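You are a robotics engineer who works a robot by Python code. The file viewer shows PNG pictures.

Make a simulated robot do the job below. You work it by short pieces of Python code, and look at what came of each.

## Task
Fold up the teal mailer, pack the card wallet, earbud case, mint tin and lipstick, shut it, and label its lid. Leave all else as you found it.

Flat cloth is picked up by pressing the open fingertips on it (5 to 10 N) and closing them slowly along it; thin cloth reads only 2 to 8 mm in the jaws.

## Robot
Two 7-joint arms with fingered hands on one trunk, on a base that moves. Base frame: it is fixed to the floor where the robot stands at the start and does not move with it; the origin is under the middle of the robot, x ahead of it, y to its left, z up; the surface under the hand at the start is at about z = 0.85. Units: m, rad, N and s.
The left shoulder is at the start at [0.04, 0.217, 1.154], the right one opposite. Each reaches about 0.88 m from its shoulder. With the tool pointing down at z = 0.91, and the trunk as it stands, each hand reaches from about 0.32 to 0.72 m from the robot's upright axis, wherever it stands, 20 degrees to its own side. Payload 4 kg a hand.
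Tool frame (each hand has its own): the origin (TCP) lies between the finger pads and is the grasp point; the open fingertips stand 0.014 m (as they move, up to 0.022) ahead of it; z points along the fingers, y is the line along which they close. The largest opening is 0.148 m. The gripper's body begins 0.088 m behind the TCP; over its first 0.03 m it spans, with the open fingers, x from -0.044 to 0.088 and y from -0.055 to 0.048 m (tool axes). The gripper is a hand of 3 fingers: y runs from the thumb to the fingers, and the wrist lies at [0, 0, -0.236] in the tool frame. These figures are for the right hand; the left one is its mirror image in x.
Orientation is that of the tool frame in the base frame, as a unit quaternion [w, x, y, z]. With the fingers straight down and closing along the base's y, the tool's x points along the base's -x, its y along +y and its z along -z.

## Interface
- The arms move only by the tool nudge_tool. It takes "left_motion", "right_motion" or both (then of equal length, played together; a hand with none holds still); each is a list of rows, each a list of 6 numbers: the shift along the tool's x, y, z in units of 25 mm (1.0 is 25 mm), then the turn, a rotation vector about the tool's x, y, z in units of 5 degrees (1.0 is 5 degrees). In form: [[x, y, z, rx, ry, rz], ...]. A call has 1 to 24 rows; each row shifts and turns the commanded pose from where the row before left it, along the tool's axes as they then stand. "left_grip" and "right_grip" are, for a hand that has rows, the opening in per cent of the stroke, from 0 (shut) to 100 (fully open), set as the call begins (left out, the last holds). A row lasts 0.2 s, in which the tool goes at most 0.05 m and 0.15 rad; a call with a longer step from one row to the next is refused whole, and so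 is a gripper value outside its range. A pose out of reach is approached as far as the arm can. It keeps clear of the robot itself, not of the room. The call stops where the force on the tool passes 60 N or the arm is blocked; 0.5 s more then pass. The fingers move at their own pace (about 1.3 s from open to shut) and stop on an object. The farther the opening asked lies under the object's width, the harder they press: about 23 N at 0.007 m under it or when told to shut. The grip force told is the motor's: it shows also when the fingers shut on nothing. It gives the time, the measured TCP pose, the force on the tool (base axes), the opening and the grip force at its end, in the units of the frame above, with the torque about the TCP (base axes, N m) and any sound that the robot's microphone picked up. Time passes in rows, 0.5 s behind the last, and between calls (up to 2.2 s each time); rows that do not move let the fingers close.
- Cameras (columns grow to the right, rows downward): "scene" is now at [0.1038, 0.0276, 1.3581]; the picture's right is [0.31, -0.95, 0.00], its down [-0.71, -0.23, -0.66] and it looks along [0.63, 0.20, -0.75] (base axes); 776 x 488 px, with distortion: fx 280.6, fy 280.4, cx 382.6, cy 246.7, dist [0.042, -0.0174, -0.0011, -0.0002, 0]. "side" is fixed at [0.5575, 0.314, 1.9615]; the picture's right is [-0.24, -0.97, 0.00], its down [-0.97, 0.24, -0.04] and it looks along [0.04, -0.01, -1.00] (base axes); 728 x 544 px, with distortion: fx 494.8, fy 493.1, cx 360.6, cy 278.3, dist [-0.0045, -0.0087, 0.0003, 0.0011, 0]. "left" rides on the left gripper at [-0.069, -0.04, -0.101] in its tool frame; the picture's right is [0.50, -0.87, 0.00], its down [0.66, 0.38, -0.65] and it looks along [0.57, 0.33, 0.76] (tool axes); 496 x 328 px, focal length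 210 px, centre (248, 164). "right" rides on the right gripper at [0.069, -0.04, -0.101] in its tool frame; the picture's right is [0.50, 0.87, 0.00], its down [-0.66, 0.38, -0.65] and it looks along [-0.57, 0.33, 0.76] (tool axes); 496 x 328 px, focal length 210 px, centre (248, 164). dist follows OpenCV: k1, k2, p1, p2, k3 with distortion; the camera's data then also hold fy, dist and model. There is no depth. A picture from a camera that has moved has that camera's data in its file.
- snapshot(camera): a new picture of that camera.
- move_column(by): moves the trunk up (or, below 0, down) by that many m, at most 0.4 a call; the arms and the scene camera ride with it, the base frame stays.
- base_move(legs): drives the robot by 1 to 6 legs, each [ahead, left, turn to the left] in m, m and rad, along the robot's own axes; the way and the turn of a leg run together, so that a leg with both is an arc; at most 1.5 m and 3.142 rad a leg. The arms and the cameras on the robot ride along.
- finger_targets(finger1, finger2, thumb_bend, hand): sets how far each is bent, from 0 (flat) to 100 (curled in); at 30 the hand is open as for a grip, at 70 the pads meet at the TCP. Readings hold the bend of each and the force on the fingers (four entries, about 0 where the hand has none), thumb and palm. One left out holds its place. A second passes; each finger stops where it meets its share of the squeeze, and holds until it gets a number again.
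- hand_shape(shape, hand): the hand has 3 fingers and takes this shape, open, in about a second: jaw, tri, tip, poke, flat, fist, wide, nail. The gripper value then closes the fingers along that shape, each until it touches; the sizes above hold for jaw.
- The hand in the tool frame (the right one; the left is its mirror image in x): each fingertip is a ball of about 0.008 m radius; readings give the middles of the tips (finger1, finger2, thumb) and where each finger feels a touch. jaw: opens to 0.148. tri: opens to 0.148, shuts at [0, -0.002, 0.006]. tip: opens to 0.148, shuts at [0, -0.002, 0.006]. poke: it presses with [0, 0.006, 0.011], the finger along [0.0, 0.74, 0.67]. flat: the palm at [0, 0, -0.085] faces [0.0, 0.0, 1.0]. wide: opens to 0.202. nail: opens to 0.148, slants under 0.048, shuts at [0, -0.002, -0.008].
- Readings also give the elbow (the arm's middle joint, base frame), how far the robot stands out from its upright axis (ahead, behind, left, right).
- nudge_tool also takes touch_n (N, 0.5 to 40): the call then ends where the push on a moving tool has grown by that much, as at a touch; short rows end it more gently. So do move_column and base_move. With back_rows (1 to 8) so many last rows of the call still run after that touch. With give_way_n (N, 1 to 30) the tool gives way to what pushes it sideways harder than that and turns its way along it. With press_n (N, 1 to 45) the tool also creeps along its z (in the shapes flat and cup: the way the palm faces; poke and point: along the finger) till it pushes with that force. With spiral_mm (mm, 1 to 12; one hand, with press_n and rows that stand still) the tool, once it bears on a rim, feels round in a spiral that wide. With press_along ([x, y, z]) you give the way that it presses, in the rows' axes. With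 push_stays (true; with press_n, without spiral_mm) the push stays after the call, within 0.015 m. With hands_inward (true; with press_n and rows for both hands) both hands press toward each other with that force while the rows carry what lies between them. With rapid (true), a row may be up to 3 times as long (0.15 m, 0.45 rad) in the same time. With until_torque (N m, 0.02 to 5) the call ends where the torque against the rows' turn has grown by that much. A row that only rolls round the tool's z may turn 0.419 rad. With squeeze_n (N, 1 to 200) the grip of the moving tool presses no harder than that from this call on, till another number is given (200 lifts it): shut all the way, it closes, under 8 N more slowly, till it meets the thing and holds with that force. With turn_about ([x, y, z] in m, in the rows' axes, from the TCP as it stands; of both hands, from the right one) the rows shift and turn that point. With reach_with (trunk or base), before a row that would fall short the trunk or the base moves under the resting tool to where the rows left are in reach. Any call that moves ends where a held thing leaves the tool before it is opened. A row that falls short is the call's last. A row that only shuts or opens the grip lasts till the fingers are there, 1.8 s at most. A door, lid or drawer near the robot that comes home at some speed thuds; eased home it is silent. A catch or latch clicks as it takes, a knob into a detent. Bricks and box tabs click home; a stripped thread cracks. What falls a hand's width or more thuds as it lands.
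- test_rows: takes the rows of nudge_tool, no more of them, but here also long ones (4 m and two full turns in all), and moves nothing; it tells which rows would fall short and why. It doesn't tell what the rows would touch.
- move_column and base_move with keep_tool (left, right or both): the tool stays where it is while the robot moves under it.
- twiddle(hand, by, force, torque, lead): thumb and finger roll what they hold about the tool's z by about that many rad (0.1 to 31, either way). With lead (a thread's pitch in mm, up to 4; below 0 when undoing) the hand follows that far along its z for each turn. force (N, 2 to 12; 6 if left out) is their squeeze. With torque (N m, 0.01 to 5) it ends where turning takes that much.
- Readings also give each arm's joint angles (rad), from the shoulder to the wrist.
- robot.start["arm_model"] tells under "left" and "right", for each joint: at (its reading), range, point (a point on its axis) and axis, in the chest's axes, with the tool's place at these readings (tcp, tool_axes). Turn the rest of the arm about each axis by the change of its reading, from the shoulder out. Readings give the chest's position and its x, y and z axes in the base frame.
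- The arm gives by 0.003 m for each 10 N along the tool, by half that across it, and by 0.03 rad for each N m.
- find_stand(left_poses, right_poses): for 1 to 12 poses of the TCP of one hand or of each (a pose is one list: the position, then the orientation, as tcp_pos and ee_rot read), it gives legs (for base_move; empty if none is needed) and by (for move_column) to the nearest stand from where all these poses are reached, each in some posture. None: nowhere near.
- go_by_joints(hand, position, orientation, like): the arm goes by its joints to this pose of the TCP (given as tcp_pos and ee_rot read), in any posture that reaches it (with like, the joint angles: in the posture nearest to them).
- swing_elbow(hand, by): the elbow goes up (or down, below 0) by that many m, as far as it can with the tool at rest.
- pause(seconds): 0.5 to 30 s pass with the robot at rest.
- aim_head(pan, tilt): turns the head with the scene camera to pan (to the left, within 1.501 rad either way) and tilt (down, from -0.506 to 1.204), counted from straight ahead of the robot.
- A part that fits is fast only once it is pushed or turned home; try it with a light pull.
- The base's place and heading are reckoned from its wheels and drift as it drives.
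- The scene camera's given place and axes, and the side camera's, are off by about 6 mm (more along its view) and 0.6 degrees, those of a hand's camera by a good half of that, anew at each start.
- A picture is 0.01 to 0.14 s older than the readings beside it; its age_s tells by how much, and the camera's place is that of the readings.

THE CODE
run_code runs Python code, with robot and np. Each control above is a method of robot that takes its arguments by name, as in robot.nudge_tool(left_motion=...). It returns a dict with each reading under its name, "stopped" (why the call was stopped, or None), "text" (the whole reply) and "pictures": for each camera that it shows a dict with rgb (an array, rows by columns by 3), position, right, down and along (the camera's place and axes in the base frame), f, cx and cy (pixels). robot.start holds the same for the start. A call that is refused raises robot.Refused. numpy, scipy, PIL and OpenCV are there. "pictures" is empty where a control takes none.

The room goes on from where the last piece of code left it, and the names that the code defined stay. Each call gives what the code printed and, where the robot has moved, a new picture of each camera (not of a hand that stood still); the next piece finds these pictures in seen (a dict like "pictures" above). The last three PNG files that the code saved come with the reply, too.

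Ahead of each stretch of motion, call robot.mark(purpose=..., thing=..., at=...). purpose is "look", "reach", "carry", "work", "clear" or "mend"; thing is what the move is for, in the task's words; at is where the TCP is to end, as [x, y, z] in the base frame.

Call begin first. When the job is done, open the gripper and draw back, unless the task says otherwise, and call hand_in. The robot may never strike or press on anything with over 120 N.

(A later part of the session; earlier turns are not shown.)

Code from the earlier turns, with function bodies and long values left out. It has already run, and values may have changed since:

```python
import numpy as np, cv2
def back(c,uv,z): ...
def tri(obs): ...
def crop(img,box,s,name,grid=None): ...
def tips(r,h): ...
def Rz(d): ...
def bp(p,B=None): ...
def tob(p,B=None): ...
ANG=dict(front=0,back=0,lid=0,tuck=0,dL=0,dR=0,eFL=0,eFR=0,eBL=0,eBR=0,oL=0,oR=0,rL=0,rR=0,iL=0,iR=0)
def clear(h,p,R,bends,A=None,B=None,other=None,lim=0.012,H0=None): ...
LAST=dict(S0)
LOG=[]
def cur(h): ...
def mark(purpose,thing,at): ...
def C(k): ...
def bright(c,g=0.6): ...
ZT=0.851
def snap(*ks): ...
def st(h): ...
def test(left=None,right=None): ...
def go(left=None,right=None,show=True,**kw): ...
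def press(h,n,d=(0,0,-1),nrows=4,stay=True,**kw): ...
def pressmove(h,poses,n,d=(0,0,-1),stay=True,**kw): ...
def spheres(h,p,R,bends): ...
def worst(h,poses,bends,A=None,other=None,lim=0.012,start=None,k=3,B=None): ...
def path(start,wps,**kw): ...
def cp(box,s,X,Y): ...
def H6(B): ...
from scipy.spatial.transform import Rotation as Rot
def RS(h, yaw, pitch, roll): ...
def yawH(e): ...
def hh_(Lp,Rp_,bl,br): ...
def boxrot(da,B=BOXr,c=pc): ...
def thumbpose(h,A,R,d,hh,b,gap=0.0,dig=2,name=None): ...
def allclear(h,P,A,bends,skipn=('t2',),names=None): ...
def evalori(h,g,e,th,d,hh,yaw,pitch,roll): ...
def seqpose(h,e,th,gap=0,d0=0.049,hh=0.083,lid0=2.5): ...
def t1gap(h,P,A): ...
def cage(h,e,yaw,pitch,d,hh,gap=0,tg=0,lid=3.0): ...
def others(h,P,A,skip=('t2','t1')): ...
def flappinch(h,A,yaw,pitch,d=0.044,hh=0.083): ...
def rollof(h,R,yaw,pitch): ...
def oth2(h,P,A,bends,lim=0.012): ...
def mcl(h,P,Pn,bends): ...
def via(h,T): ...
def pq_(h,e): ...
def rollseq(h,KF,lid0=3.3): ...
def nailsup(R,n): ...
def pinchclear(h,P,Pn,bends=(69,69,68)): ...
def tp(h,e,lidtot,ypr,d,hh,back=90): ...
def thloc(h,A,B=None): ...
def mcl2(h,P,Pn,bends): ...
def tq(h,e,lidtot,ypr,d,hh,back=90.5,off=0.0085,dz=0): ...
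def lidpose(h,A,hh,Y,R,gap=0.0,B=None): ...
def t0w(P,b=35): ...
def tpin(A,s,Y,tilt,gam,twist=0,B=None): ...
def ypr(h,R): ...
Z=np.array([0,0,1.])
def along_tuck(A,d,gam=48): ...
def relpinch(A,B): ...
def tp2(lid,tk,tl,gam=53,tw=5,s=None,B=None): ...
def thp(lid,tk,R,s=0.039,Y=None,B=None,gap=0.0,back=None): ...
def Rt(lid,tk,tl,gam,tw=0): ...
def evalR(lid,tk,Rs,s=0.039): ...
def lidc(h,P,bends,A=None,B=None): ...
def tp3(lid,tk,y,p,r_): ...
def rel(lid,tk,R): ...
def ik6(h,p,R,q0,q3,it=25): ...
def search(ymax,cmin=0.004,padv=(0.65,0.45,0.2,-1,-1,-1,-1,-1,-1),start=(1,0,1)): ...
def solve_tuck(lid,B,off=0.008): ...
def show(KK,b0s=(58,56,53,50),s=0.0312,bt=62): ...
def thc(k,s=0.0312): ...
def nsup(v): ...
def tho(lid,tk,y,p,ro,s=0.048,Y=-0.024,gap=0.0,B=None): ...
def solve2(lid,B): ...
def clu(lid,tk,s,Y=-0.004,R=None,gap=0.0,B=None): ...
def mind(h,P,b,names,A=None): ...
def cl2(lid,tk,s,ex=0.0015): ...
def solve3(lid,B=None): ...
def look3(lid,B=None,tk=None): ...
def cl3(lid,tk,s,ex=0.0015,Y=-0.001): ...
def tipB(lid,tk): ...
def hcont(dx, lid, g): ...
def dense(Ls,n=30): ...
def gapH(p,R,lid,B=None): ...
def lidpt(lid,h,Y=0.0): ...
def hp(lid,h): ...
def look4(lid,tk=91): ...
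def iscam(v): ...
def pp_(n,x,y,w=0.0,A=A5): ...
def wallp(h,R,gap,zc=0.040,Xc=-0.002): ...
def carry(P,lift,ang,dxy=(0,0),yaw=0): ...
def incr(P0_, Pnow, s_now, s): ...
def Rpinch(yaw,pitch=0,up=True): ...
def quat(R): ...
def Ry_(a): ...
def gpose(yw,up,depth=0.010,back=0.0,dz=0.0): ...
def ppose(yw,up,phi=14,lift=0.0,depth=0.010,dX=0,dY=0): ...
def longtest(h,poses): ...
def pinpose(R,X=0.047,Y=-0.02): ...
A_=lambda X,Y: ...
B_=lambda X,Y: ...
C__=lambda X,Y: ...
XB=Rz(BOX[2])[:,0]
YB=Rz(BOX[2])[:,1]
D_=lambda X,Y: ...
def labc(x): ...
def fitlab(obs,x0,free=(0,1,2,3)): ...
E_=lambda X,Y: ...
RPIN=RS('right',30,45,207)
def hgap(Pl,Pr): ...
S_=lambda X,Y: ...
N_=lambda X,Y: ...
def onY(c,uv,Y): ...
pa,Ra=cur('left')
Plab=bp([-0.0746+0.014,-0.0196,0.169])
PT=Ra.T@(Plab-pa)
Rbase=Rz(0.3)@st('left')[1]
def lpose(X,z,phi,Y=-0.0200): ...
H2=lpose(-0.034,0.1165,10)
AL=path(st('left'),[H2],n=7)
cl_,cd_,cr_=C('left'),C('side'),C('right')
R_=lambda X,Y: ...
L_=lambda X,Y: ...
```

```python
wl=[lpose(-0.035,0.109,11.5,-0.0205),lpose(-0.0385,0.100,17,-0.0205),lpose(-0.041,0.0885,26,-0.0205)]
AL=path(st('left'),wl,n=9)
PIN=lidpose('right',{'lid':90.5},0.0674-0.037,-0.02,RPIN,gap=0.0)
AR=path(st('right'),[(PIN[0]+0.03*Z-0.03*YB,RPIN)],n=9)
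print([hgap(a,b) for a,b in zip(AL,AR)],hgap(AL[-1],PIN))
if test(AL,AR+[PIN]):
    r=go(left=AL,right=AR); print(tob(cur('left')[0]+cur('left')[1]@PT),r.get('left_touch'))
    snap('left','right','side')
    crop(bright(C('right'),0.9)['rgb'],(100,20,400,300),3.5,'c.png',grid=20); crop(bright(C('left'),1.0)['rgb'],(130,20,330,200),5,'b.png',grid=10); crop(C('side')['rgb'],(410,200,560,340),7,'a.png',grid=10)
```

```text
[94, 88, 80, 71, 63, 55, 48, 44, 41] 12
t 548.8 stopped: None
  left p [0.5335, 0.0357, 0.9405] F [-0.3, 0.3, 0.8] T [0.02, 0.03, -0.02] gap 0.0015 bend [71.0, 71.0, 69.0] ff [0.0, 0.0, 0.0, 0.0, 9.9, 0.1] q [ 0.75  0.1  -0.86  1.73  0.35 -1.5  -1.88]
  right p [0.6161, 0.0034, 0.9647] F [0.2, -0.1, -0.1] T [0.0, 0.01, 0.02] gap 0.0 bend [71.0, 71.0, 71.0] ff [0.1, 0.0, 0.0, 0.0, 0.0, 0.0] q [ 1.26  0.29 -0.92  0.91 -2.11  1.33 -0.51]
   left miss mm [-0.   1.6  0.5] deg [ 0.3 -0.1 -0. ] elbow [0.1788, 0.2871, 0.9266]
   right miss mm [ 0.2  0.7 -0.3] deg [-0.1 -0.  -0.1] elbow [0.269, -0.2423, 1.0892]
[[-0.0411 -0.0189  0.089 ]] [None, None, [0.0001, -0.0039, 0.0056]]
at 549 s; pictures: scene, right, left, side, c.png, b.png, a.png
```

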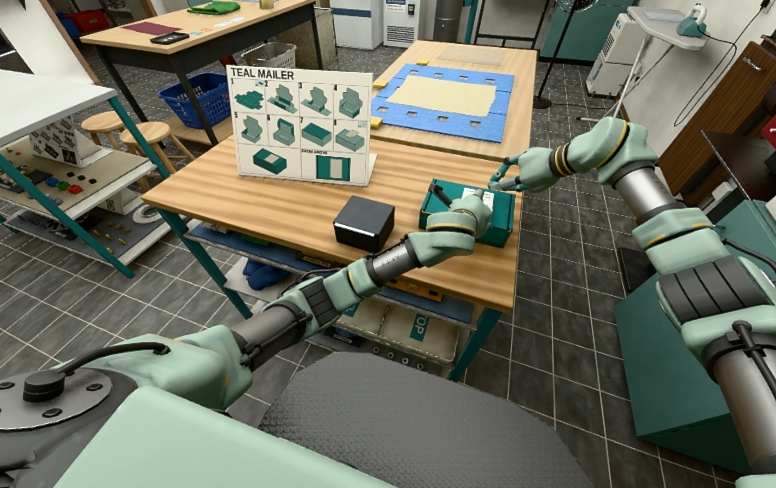

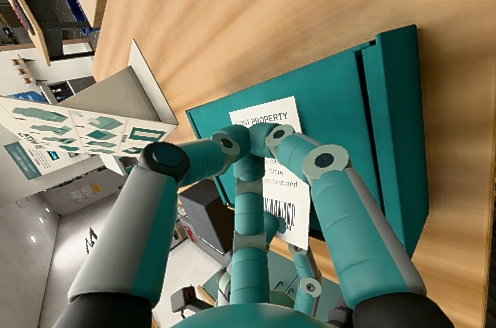

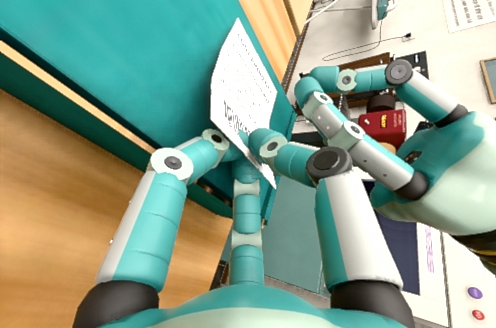

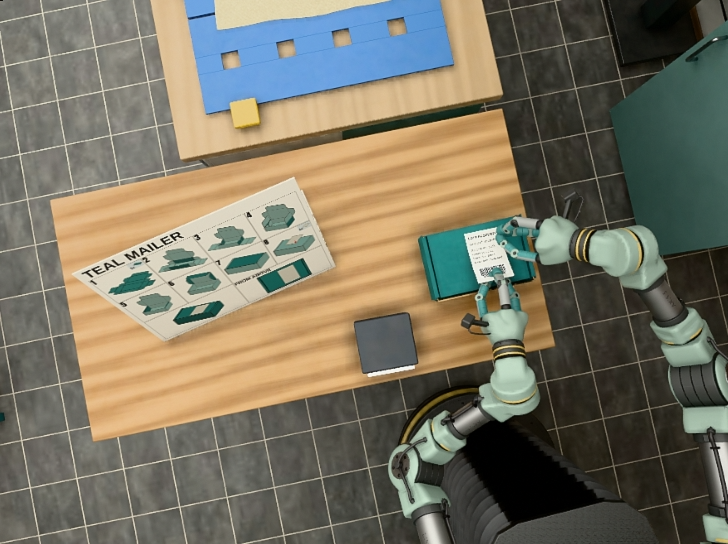

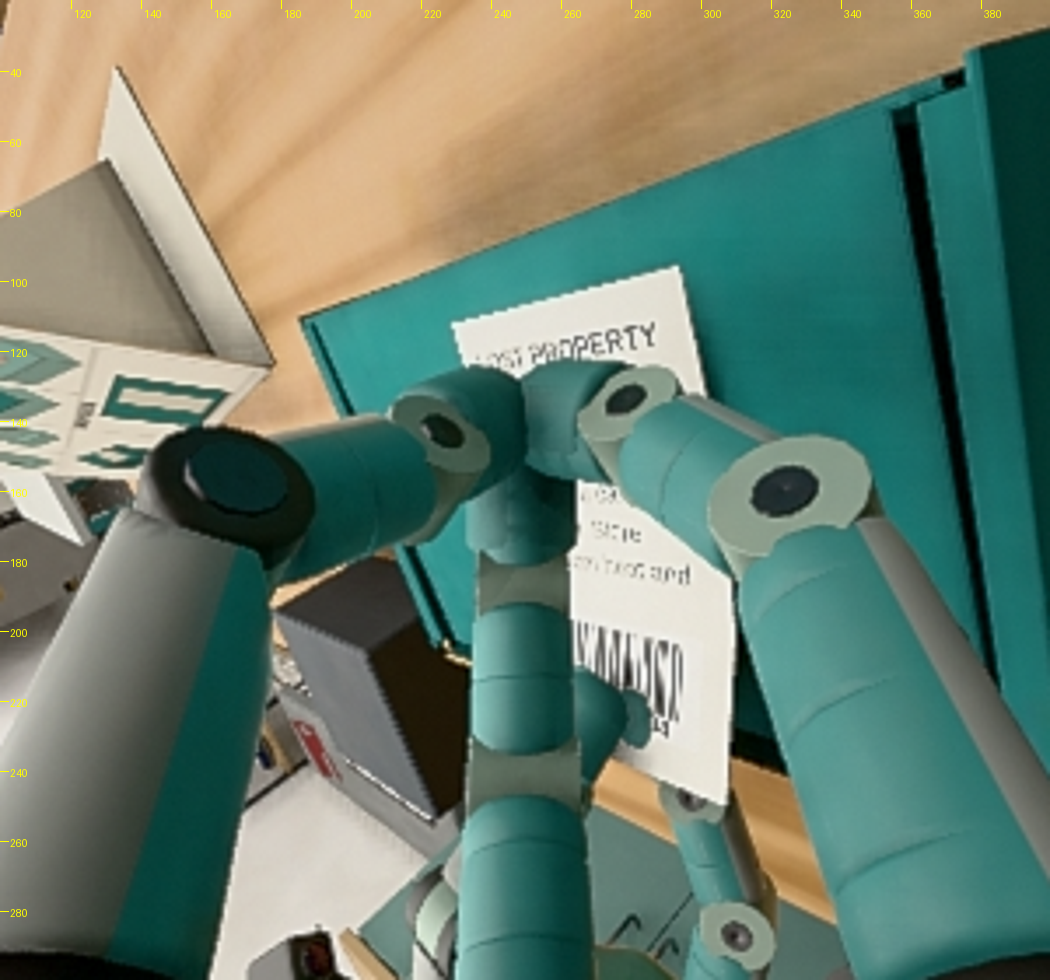

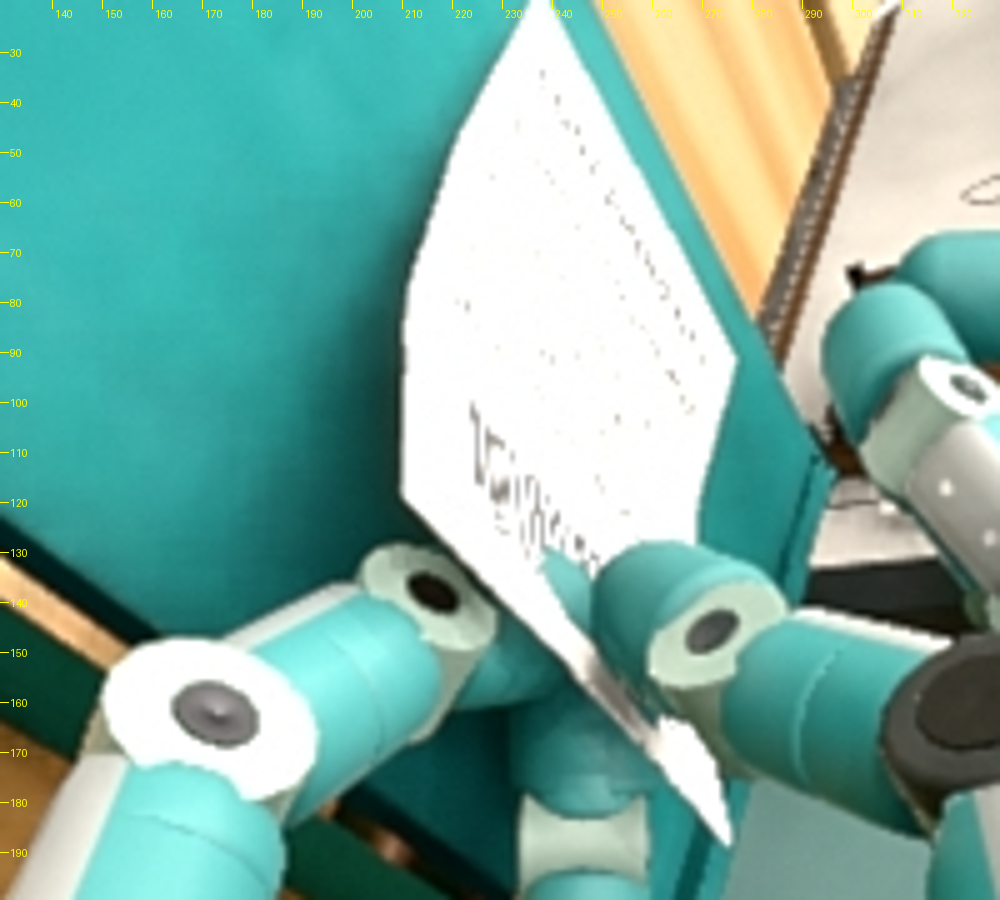

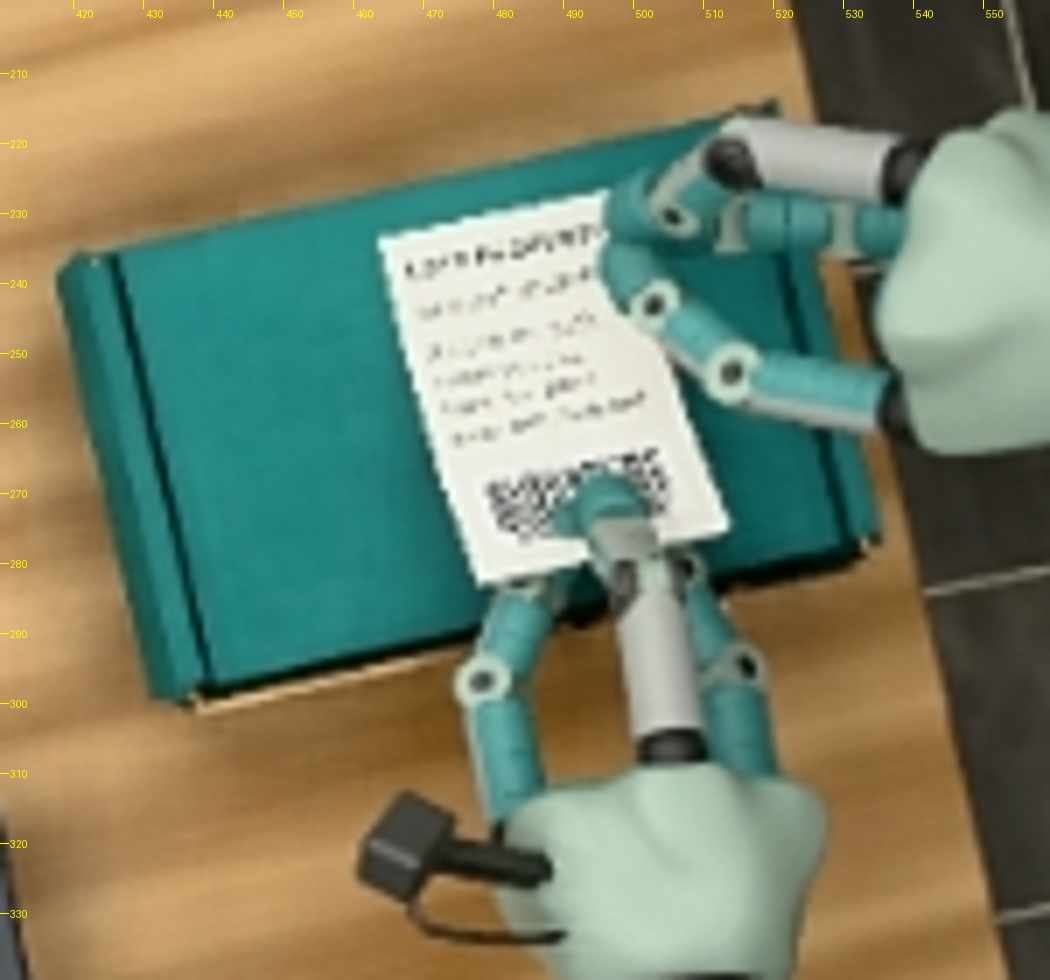

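```python
cd_=C('side')
for nm,uv,z in(('BL',(377,237),0.068),('B2',(600,190),0.068),('FL',(478,587),0.095),('FR',(732,530),0.095)): print(nm,np.round(tob(back(cd_,[S_(*uv)],ZT+z)[0])[0],4))
RPIN2=RS('right',24,47,207)
PIN=lidpose('right',{'lid':90.5},0.0674-0.036,-0.021,RPIN2,gap=0.0); print(tob(PIN[0]+np.array(LAST['right_fingertips'])@RPIN2.T))
S1,_=spheres('left',*cur('left'),(64,64,64)); S2,_=spheres('right',*PIN,(70,70,70))
print(hgap(cur('left'),PIN),(np.linalg.norm(S1[:,None,:3]-S2[None,:,:3],axis=2)-S1[:,None,3]-S2[None,:,3]).min())
AR=path(st('right'),[(PIN[0]+0.014*Z-0.006*YB,RPIN2),(PIN[0]+0.002*Z,RPIN2)],n=5)
if test(None,AR):
    mark('work','label',PIN[0])
    r=go(right=AR)
    r=press('right',7,nrows=4,stay=True); print(tob(tips(LAST,'right')),r.get('left_touch'))
    snap('left','right','side')
    crop(bright(C('left'),1.0)['rgb'],(130,0,330,200),5,'b.png',grid=10); crop(C('side')['rgb'],(410,200,560,340),7,'a.png',grid=10)
```

```text
BL [0.0546 0.019  0.068 ]
B2 [ 0.0542 -0.0504  0.068 ]
FL [-0.0553  0.0195  0.095 ]
FR [-0.0549 -0.0574  0.095 ]
[[ 0.0394 -0.0221  0.077 ]
 [ 0.0308 -0.0147  0.0791]
 [ 0.0406 -0.0162  0.0847]]
15 0.005952989210596683
t 551.2 stopped: None
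  ( left [0.5335, 0.0358, 0.9405] F [-0.1, -1.1, 0.0] )
  right p [0.6156, 0.0317, 0.9367] F [-0.5, 0.1, 0.4] T [0.0, -0.02, 0.02] gap 0.0 bend [71.0, 71.0, 71.0] ff [0.1, 0.1, 0.1, 0.0, 0.1, 0.0] q [ 1.29  0.18 -0.94  0.69 -2.05  1.34 -0.72]
   right miss mm [ 0.1 -0.1 -0.4] deg [-0.1  0.  -0.2] elbow [0.2782, -0.1999, 1.0961]
t 552.2 stopped: None
  ( left [0.5333, 0.0357, 0.9407] F [1.5, 0.3, -1.6] )
  right p [0.6156, 0.0316, 0.9335] F [0.0, -0.5, 7.7] T [-0.05, -0.01, 0.01] gap 0.0 bend [71.0, 71.0, 71.0] ff [0.0, 0.0, 0.0, 0.0, 0.0, 0.0] q [ 1.28  0.18 -0.94  0.69 -2.05  1.34 -0.73]
[[ 0.0395 -0.0223  0.0754]
 [ 0.0332 -0.0147  0.0782]
 [ 0.0407 -0.0164  0.0831]] [None, None, [0.0, -0.0047, 0.0049]]
at 552 s; pictures: scene, right, side, b.png, a.png
```

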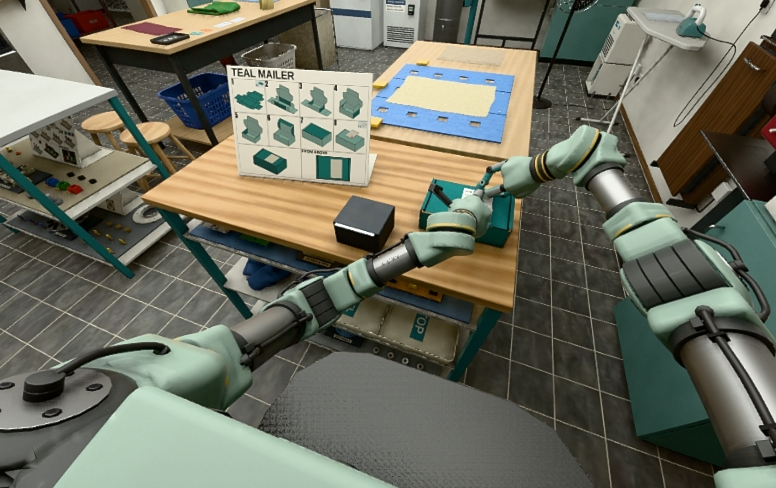

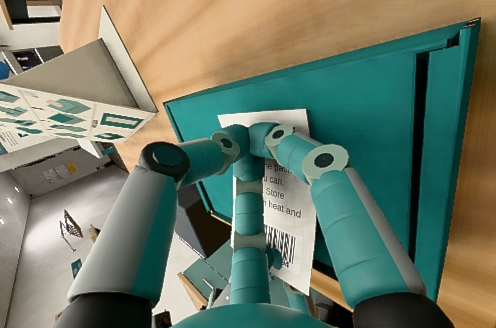

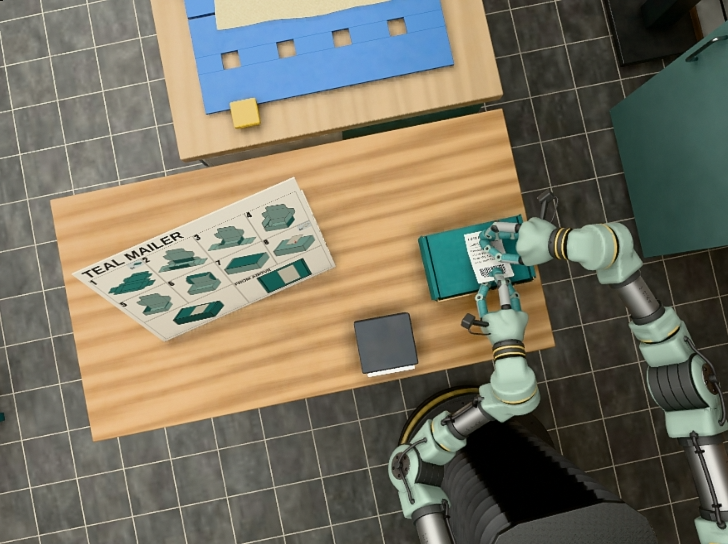

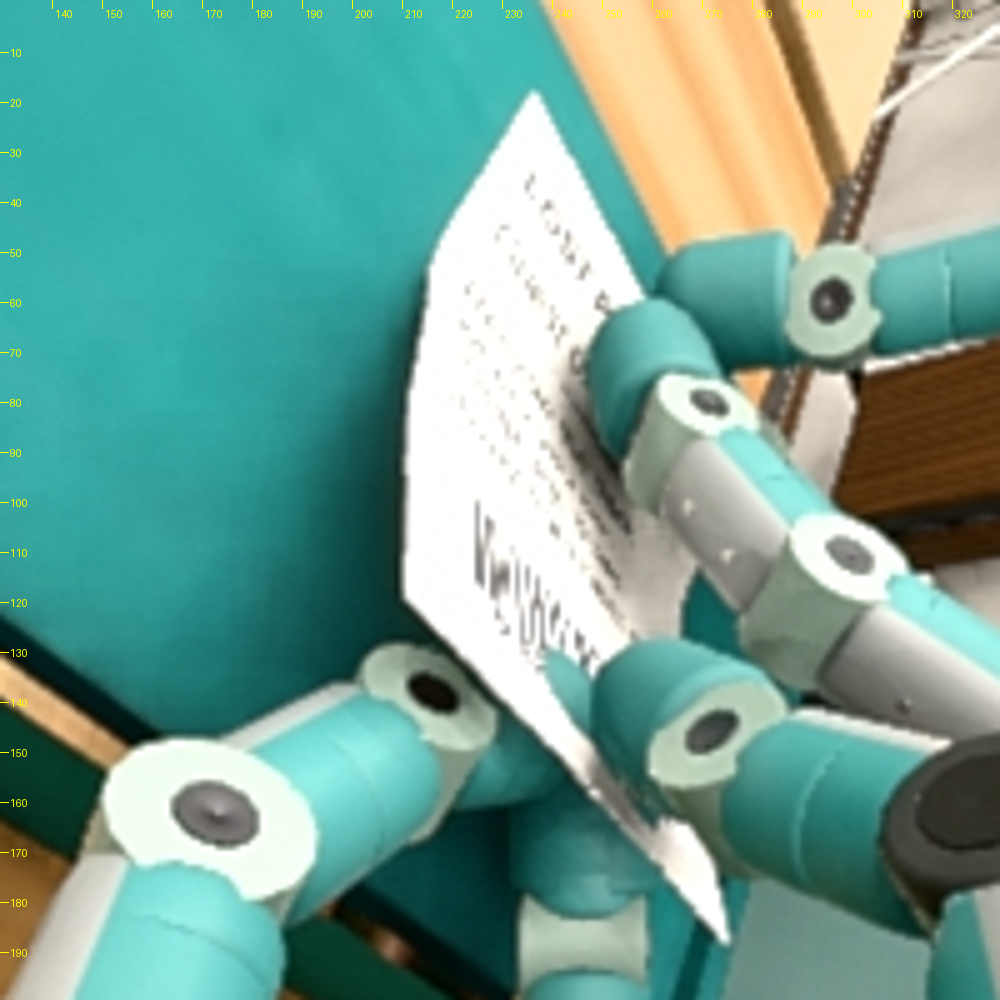

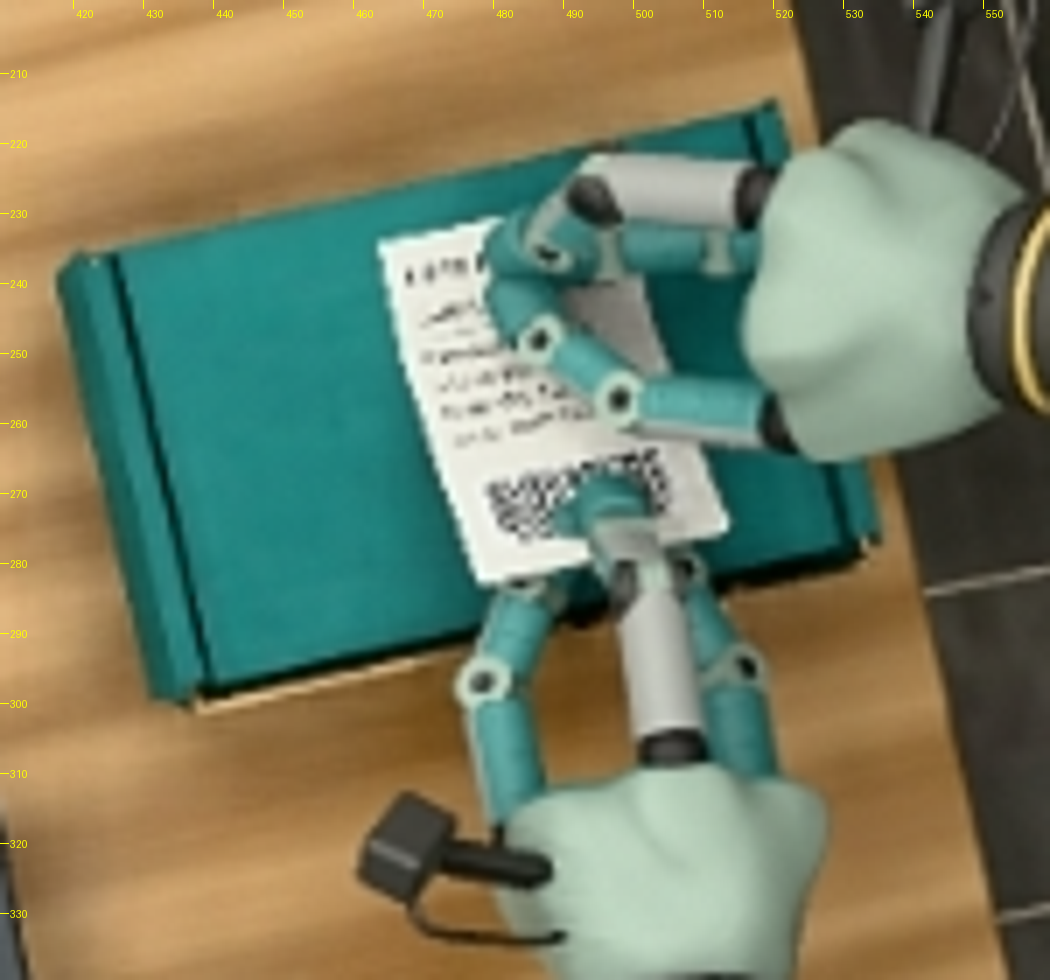

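```python
P=st('left')
wl=[(P[0]-0.014*XB+0.002*Z,P[1]),(P[0]-0.035*XB+0.004*Z,P[1]),(P[0]-0.07*XB+0.012*Z+0.012*YB,P[1])]
AL=[P,(P[0]+0.0005*Z,P[1])]+path(P,wl,n=8)
print(worst('left',AL,[65]*3,lim=0.008),[round(1000*(np.linalg.norm(spheres('left',*a,(65,65,65))[0][:,None,:3]-S2[None,:,:3],axis=2)-spheres('left',*a,(65,65,65))[0][:,None,3]-S2[None,:,3]).min()) for a in AL])
if test(AL):
    mark('clear','label',wl[-1][0])
    r=go(left=AL,left_grip=12); print(r['left_fingertips'],r.get('left_touch'))
    snap('left','right','side')
    crop(bright(C('left'),1.0)['rgb'],(130,0,330,200),5,'b.png',grid=10); crop(C('side')['rgb'],(410,200,560,340),7,'a.png',grid=10)
```

```text
{'f0-front': (3, 0), 'f0-lid': (5, 0), 'f0-tuck': (5, 0), 'f1-front': (6, 0), 't0-lid': (6, 0), 't0-front': (6, 5), 't1-lid': (8, 0), 't1-front': (8, 4)} [7, 7, 11, 18, 28, 38, 49, 59, 68, 73]
t 555.5 stopped: None
  left p [0.4622, 0.0458, 0.9516] F [0.2, -0.5, 0.5] T [0.0, -0.01, -0.02] gap 0.0183 bend [65.0, 65.0, 65.0] ff [0.1, 0.0, 0.0, 0.0, 0.0, 0.0] q [ 0.61  0.11 -0.82  2.02  0.39 -1.74 -1.86]
  ( right [0.6153, 0.032, 0.9334] F [-0.6, -2.0, 6.3] )
   left miss mm [-1.5 -1.7 -0.1] deg [ 0.2 -0.1 -0.1] elbow [0.1417, 0.2875, 0.8921]
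[[-0.0148, 0.0078, 0.0057], [0.0156, 0.009, 0.0064], [-0.0001, -0.0156, 0.0062]] None
at 555 s; pictures: scene, left, side, b.png, a.png
```

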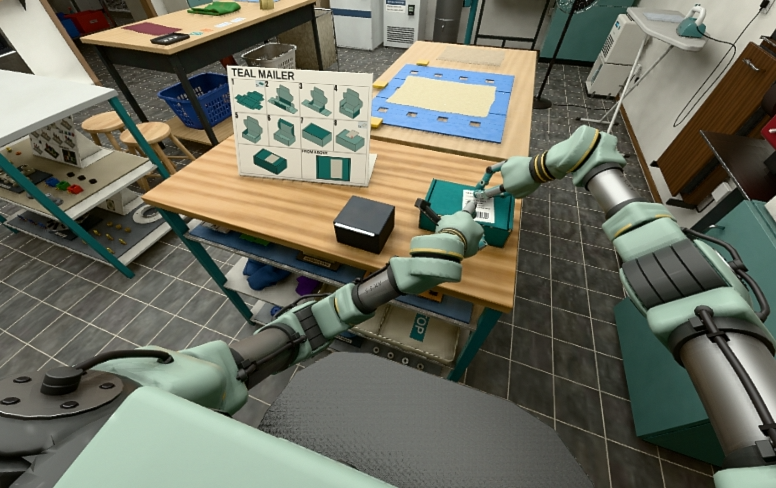

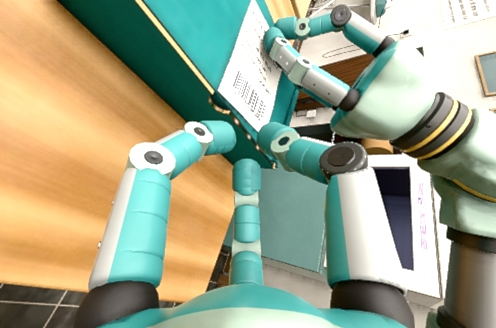

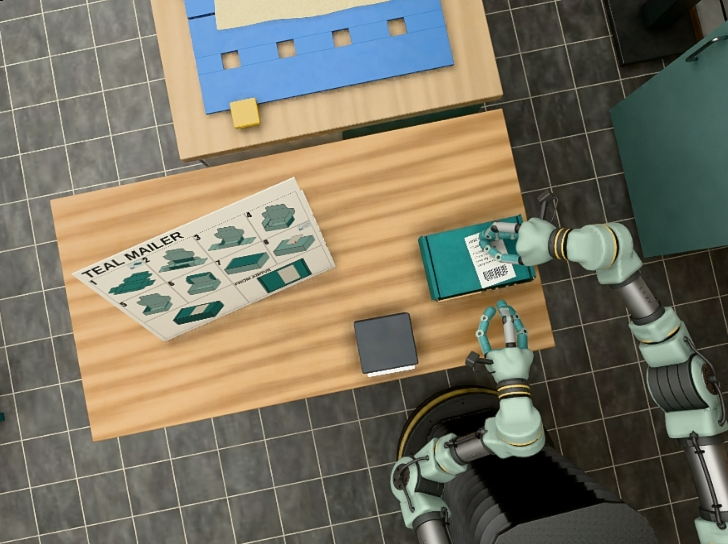

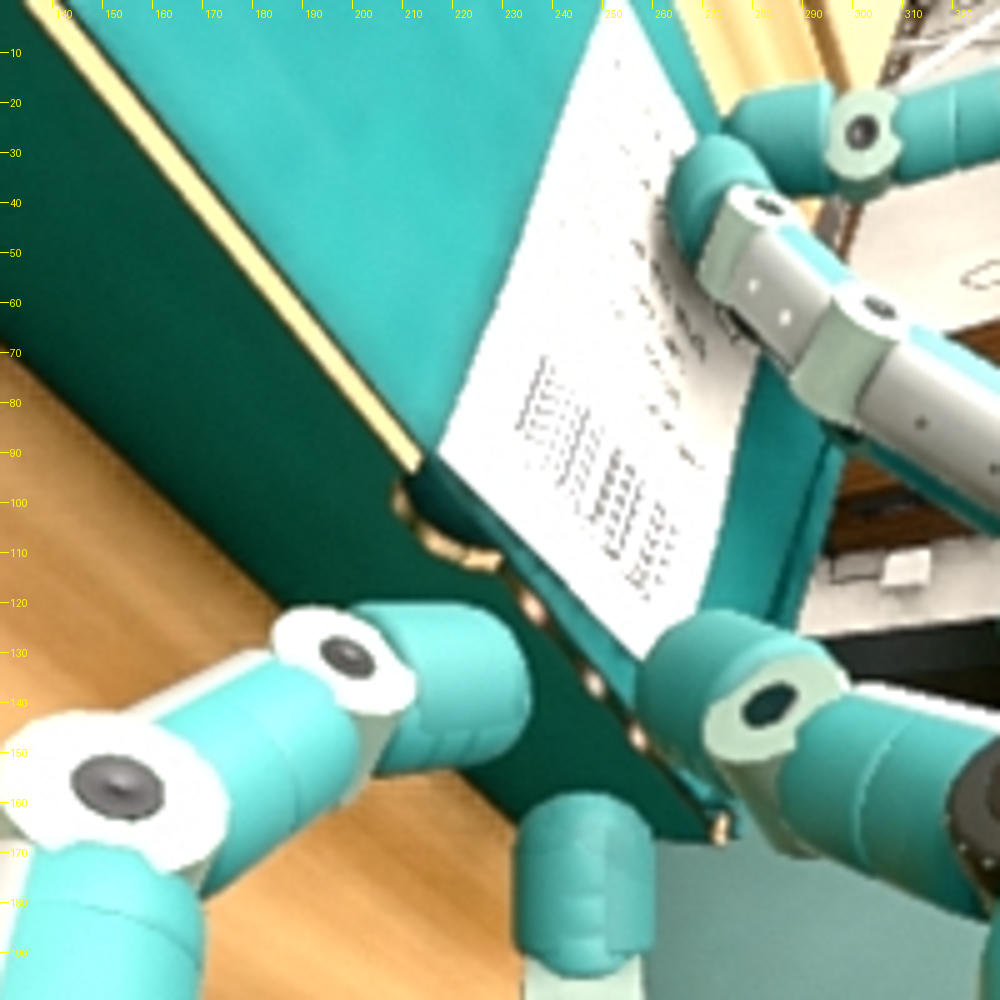

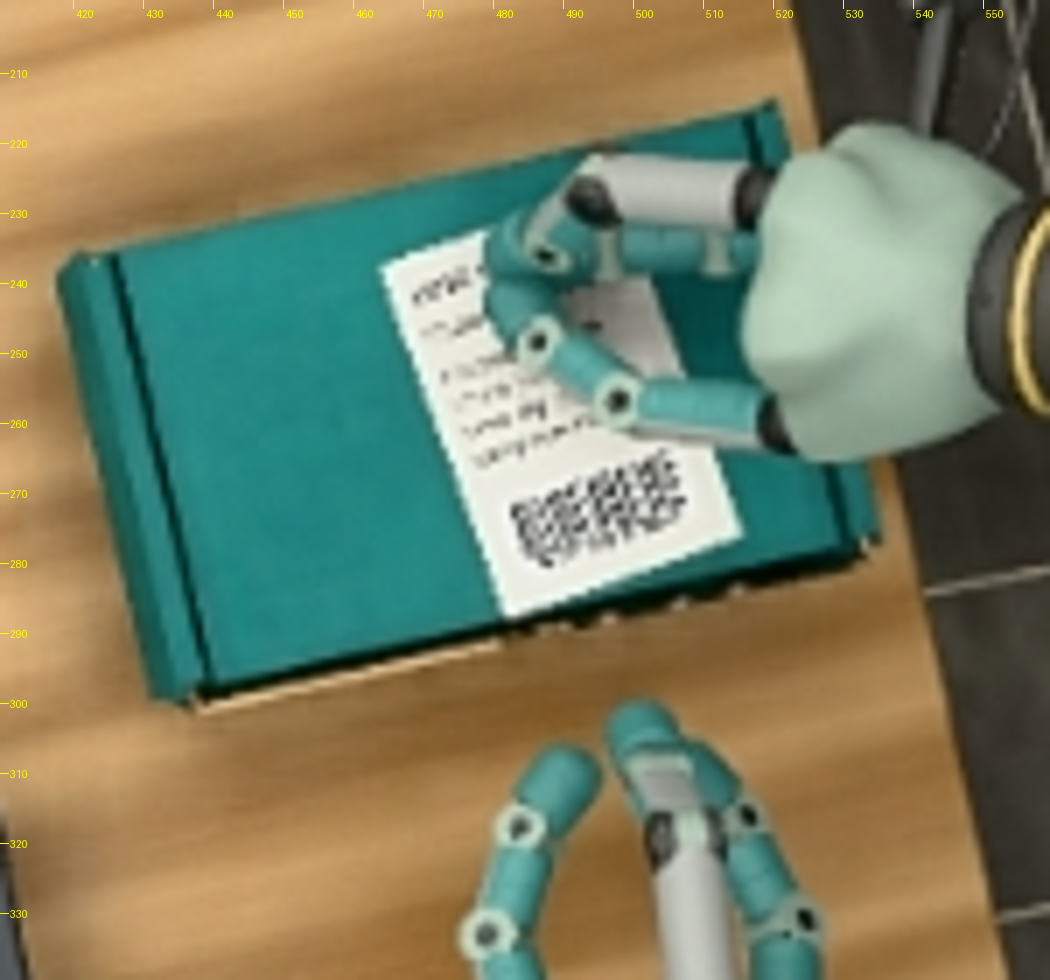

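```python
cd_,cl_,cr_=C('side'),C('left'),C('right')
for nm,uv in(('BL',(379,266)),('B2',(485,230)),('FL',(508,619)),('FR',(744,535)),('R2',(650,280))): print(nm,np.round(tob(back(cd_,[S_(*uv)],ZT+0.066)[0])[0],4))
print(LOG[-1]['text'][-500:])
crop(bright(C('right'),0.9)['rgb'],(150,40,450,328),3.5,'c.png',grid=20)
crop(bright(C('left'),1.0)['rgb'],(190,60,300,170),9,'b.png',grid=10)
```

```text
BL [0.0459 0.0199 0.066 ]
B2 [ 0.0498 -0.014   0.066 ]
FL [-0.0673  0.0057  0.066 ]
FR [-0.0577 -0.0699  0.066 ]
R2 [ 0.0242 -0.0596  0.066 ]
], [0.0001, -0.0058, 0.004]]
right_joint angles: [1.283, 0.176, -0.944, 0.684, -2.046, 1.335, -0.731]
right_elbow: [0.2765, -0.1978, 1.0938]
left joints allow a turn about the tool's z of: [2.967, -0.524]
trunk travel left (down, up): [-0.352, 0.154]
robot x, y, heading: [-0.1237, 0.053, 0.015]
stands out: [0.802, 0.276, 0.308, 0.336]
chest position: [-0.1168, 0.0511, 1.1795]
chest axes: [[0.9999, 0.0146, -0.0039], [-0.0146, 0.9999, 0.0005], [0.0039, -0.0004, 1.0]]
head pan, tilt: [0.314, 0.841]
at 555 s; pictures: c.png, b.png
```

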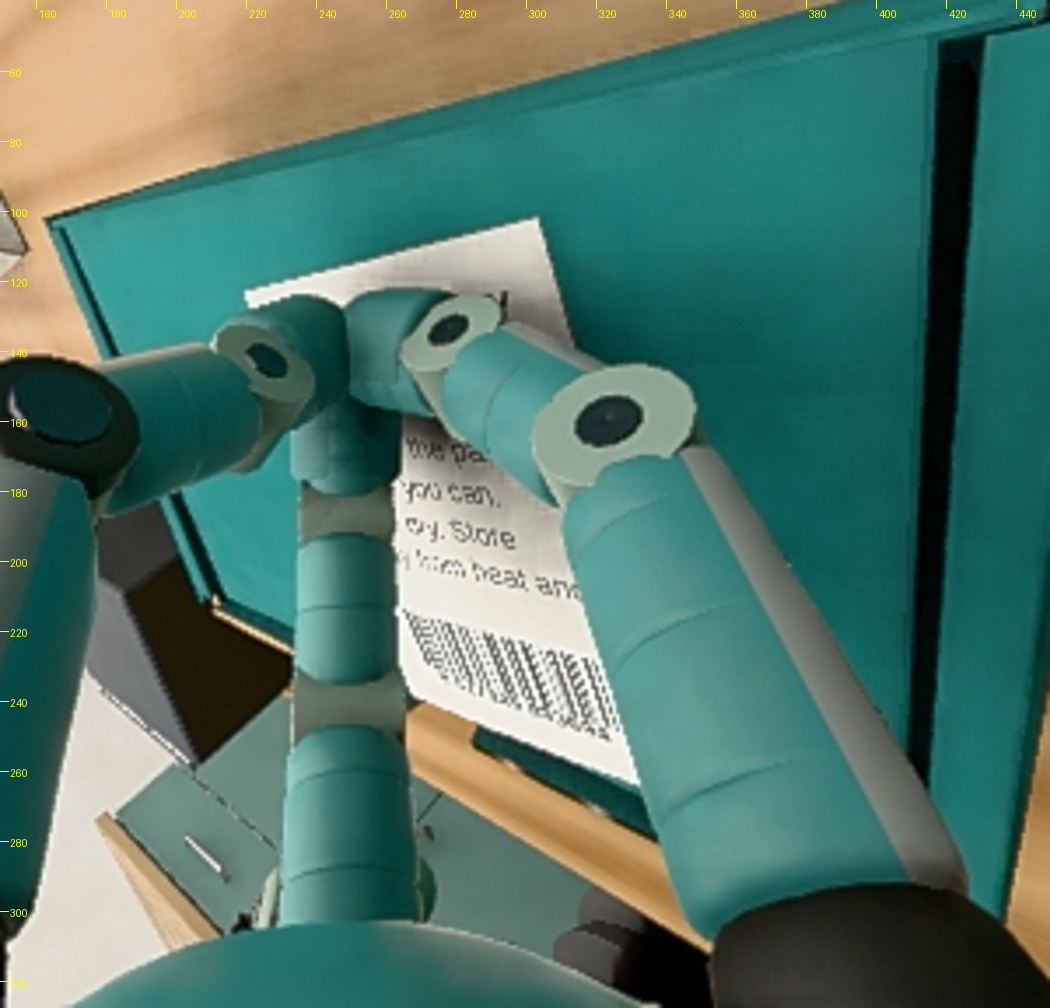

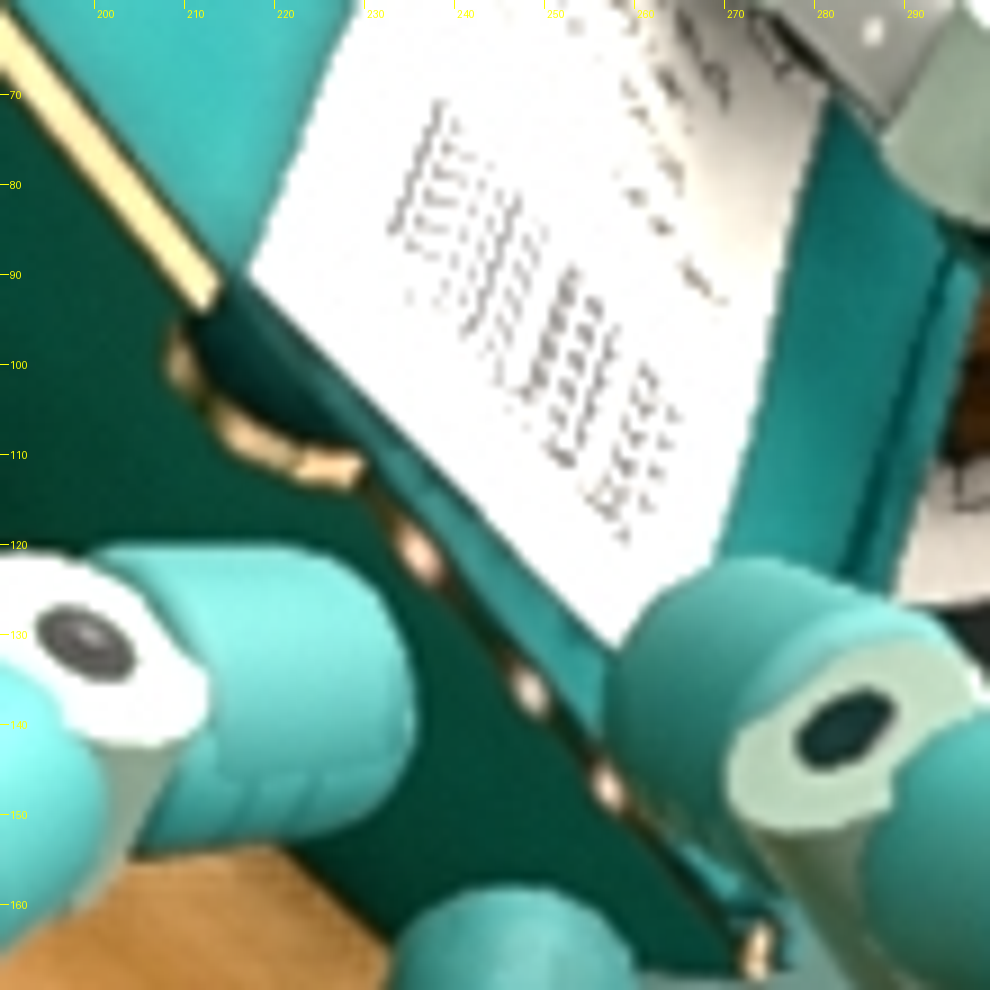

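```python
P=st('right'); KS=dict(C('side')); KR=dict(C('right'))
AR=[(P[0]+XB*d,P[1]) for d in (0.001,0.0025,0.004,0.0055,0.0065)]
mark('mend','label: square it on the lid',AR[-1][0])
r=pressmove('right',AR,4,stay=True); print(tob(tips(LAST,'right')))
snap('left','right','side')
crop(C('side')['rgb'],(410,200,560,340),7,'a.png',grid=10); crop(bright(C('right'),0.9)['rgb'],(150,40,450,328),3.5,'c.png',grid=20)
```

```text
t 556.9 stopped: None
  ( left [0.462, 0.0461, 0.9518] F [-0.5, -0.5, -0.3] )
  right p [0.622, 0.0317, 0.933] F [-2.7, -0.3, 6.0] T [0.0, 0.02, -0.01] gap 0.0 bend [71.0, 71.0, 71.0] ff [0.0, 0.0, 0.0, 0.0, 0.1, 0.1] q [ 1.31  0.14 -0.94  0.58 -2.02  1.34 -0.79]
   right miss mm [-0.9 -0.2  4.1] deg [ 0.2 -0.  -0.1] elbow [0.2773, -0.1862, 1.1045]
[[ 0.0459 -0.022   0.0749]
 [ 0.0396 -0.0145  0.0777]
 [ 0.0471 -0.0161  0.0826]]
at 557 s; pictures: scene, right, side, a.png, c.png
```

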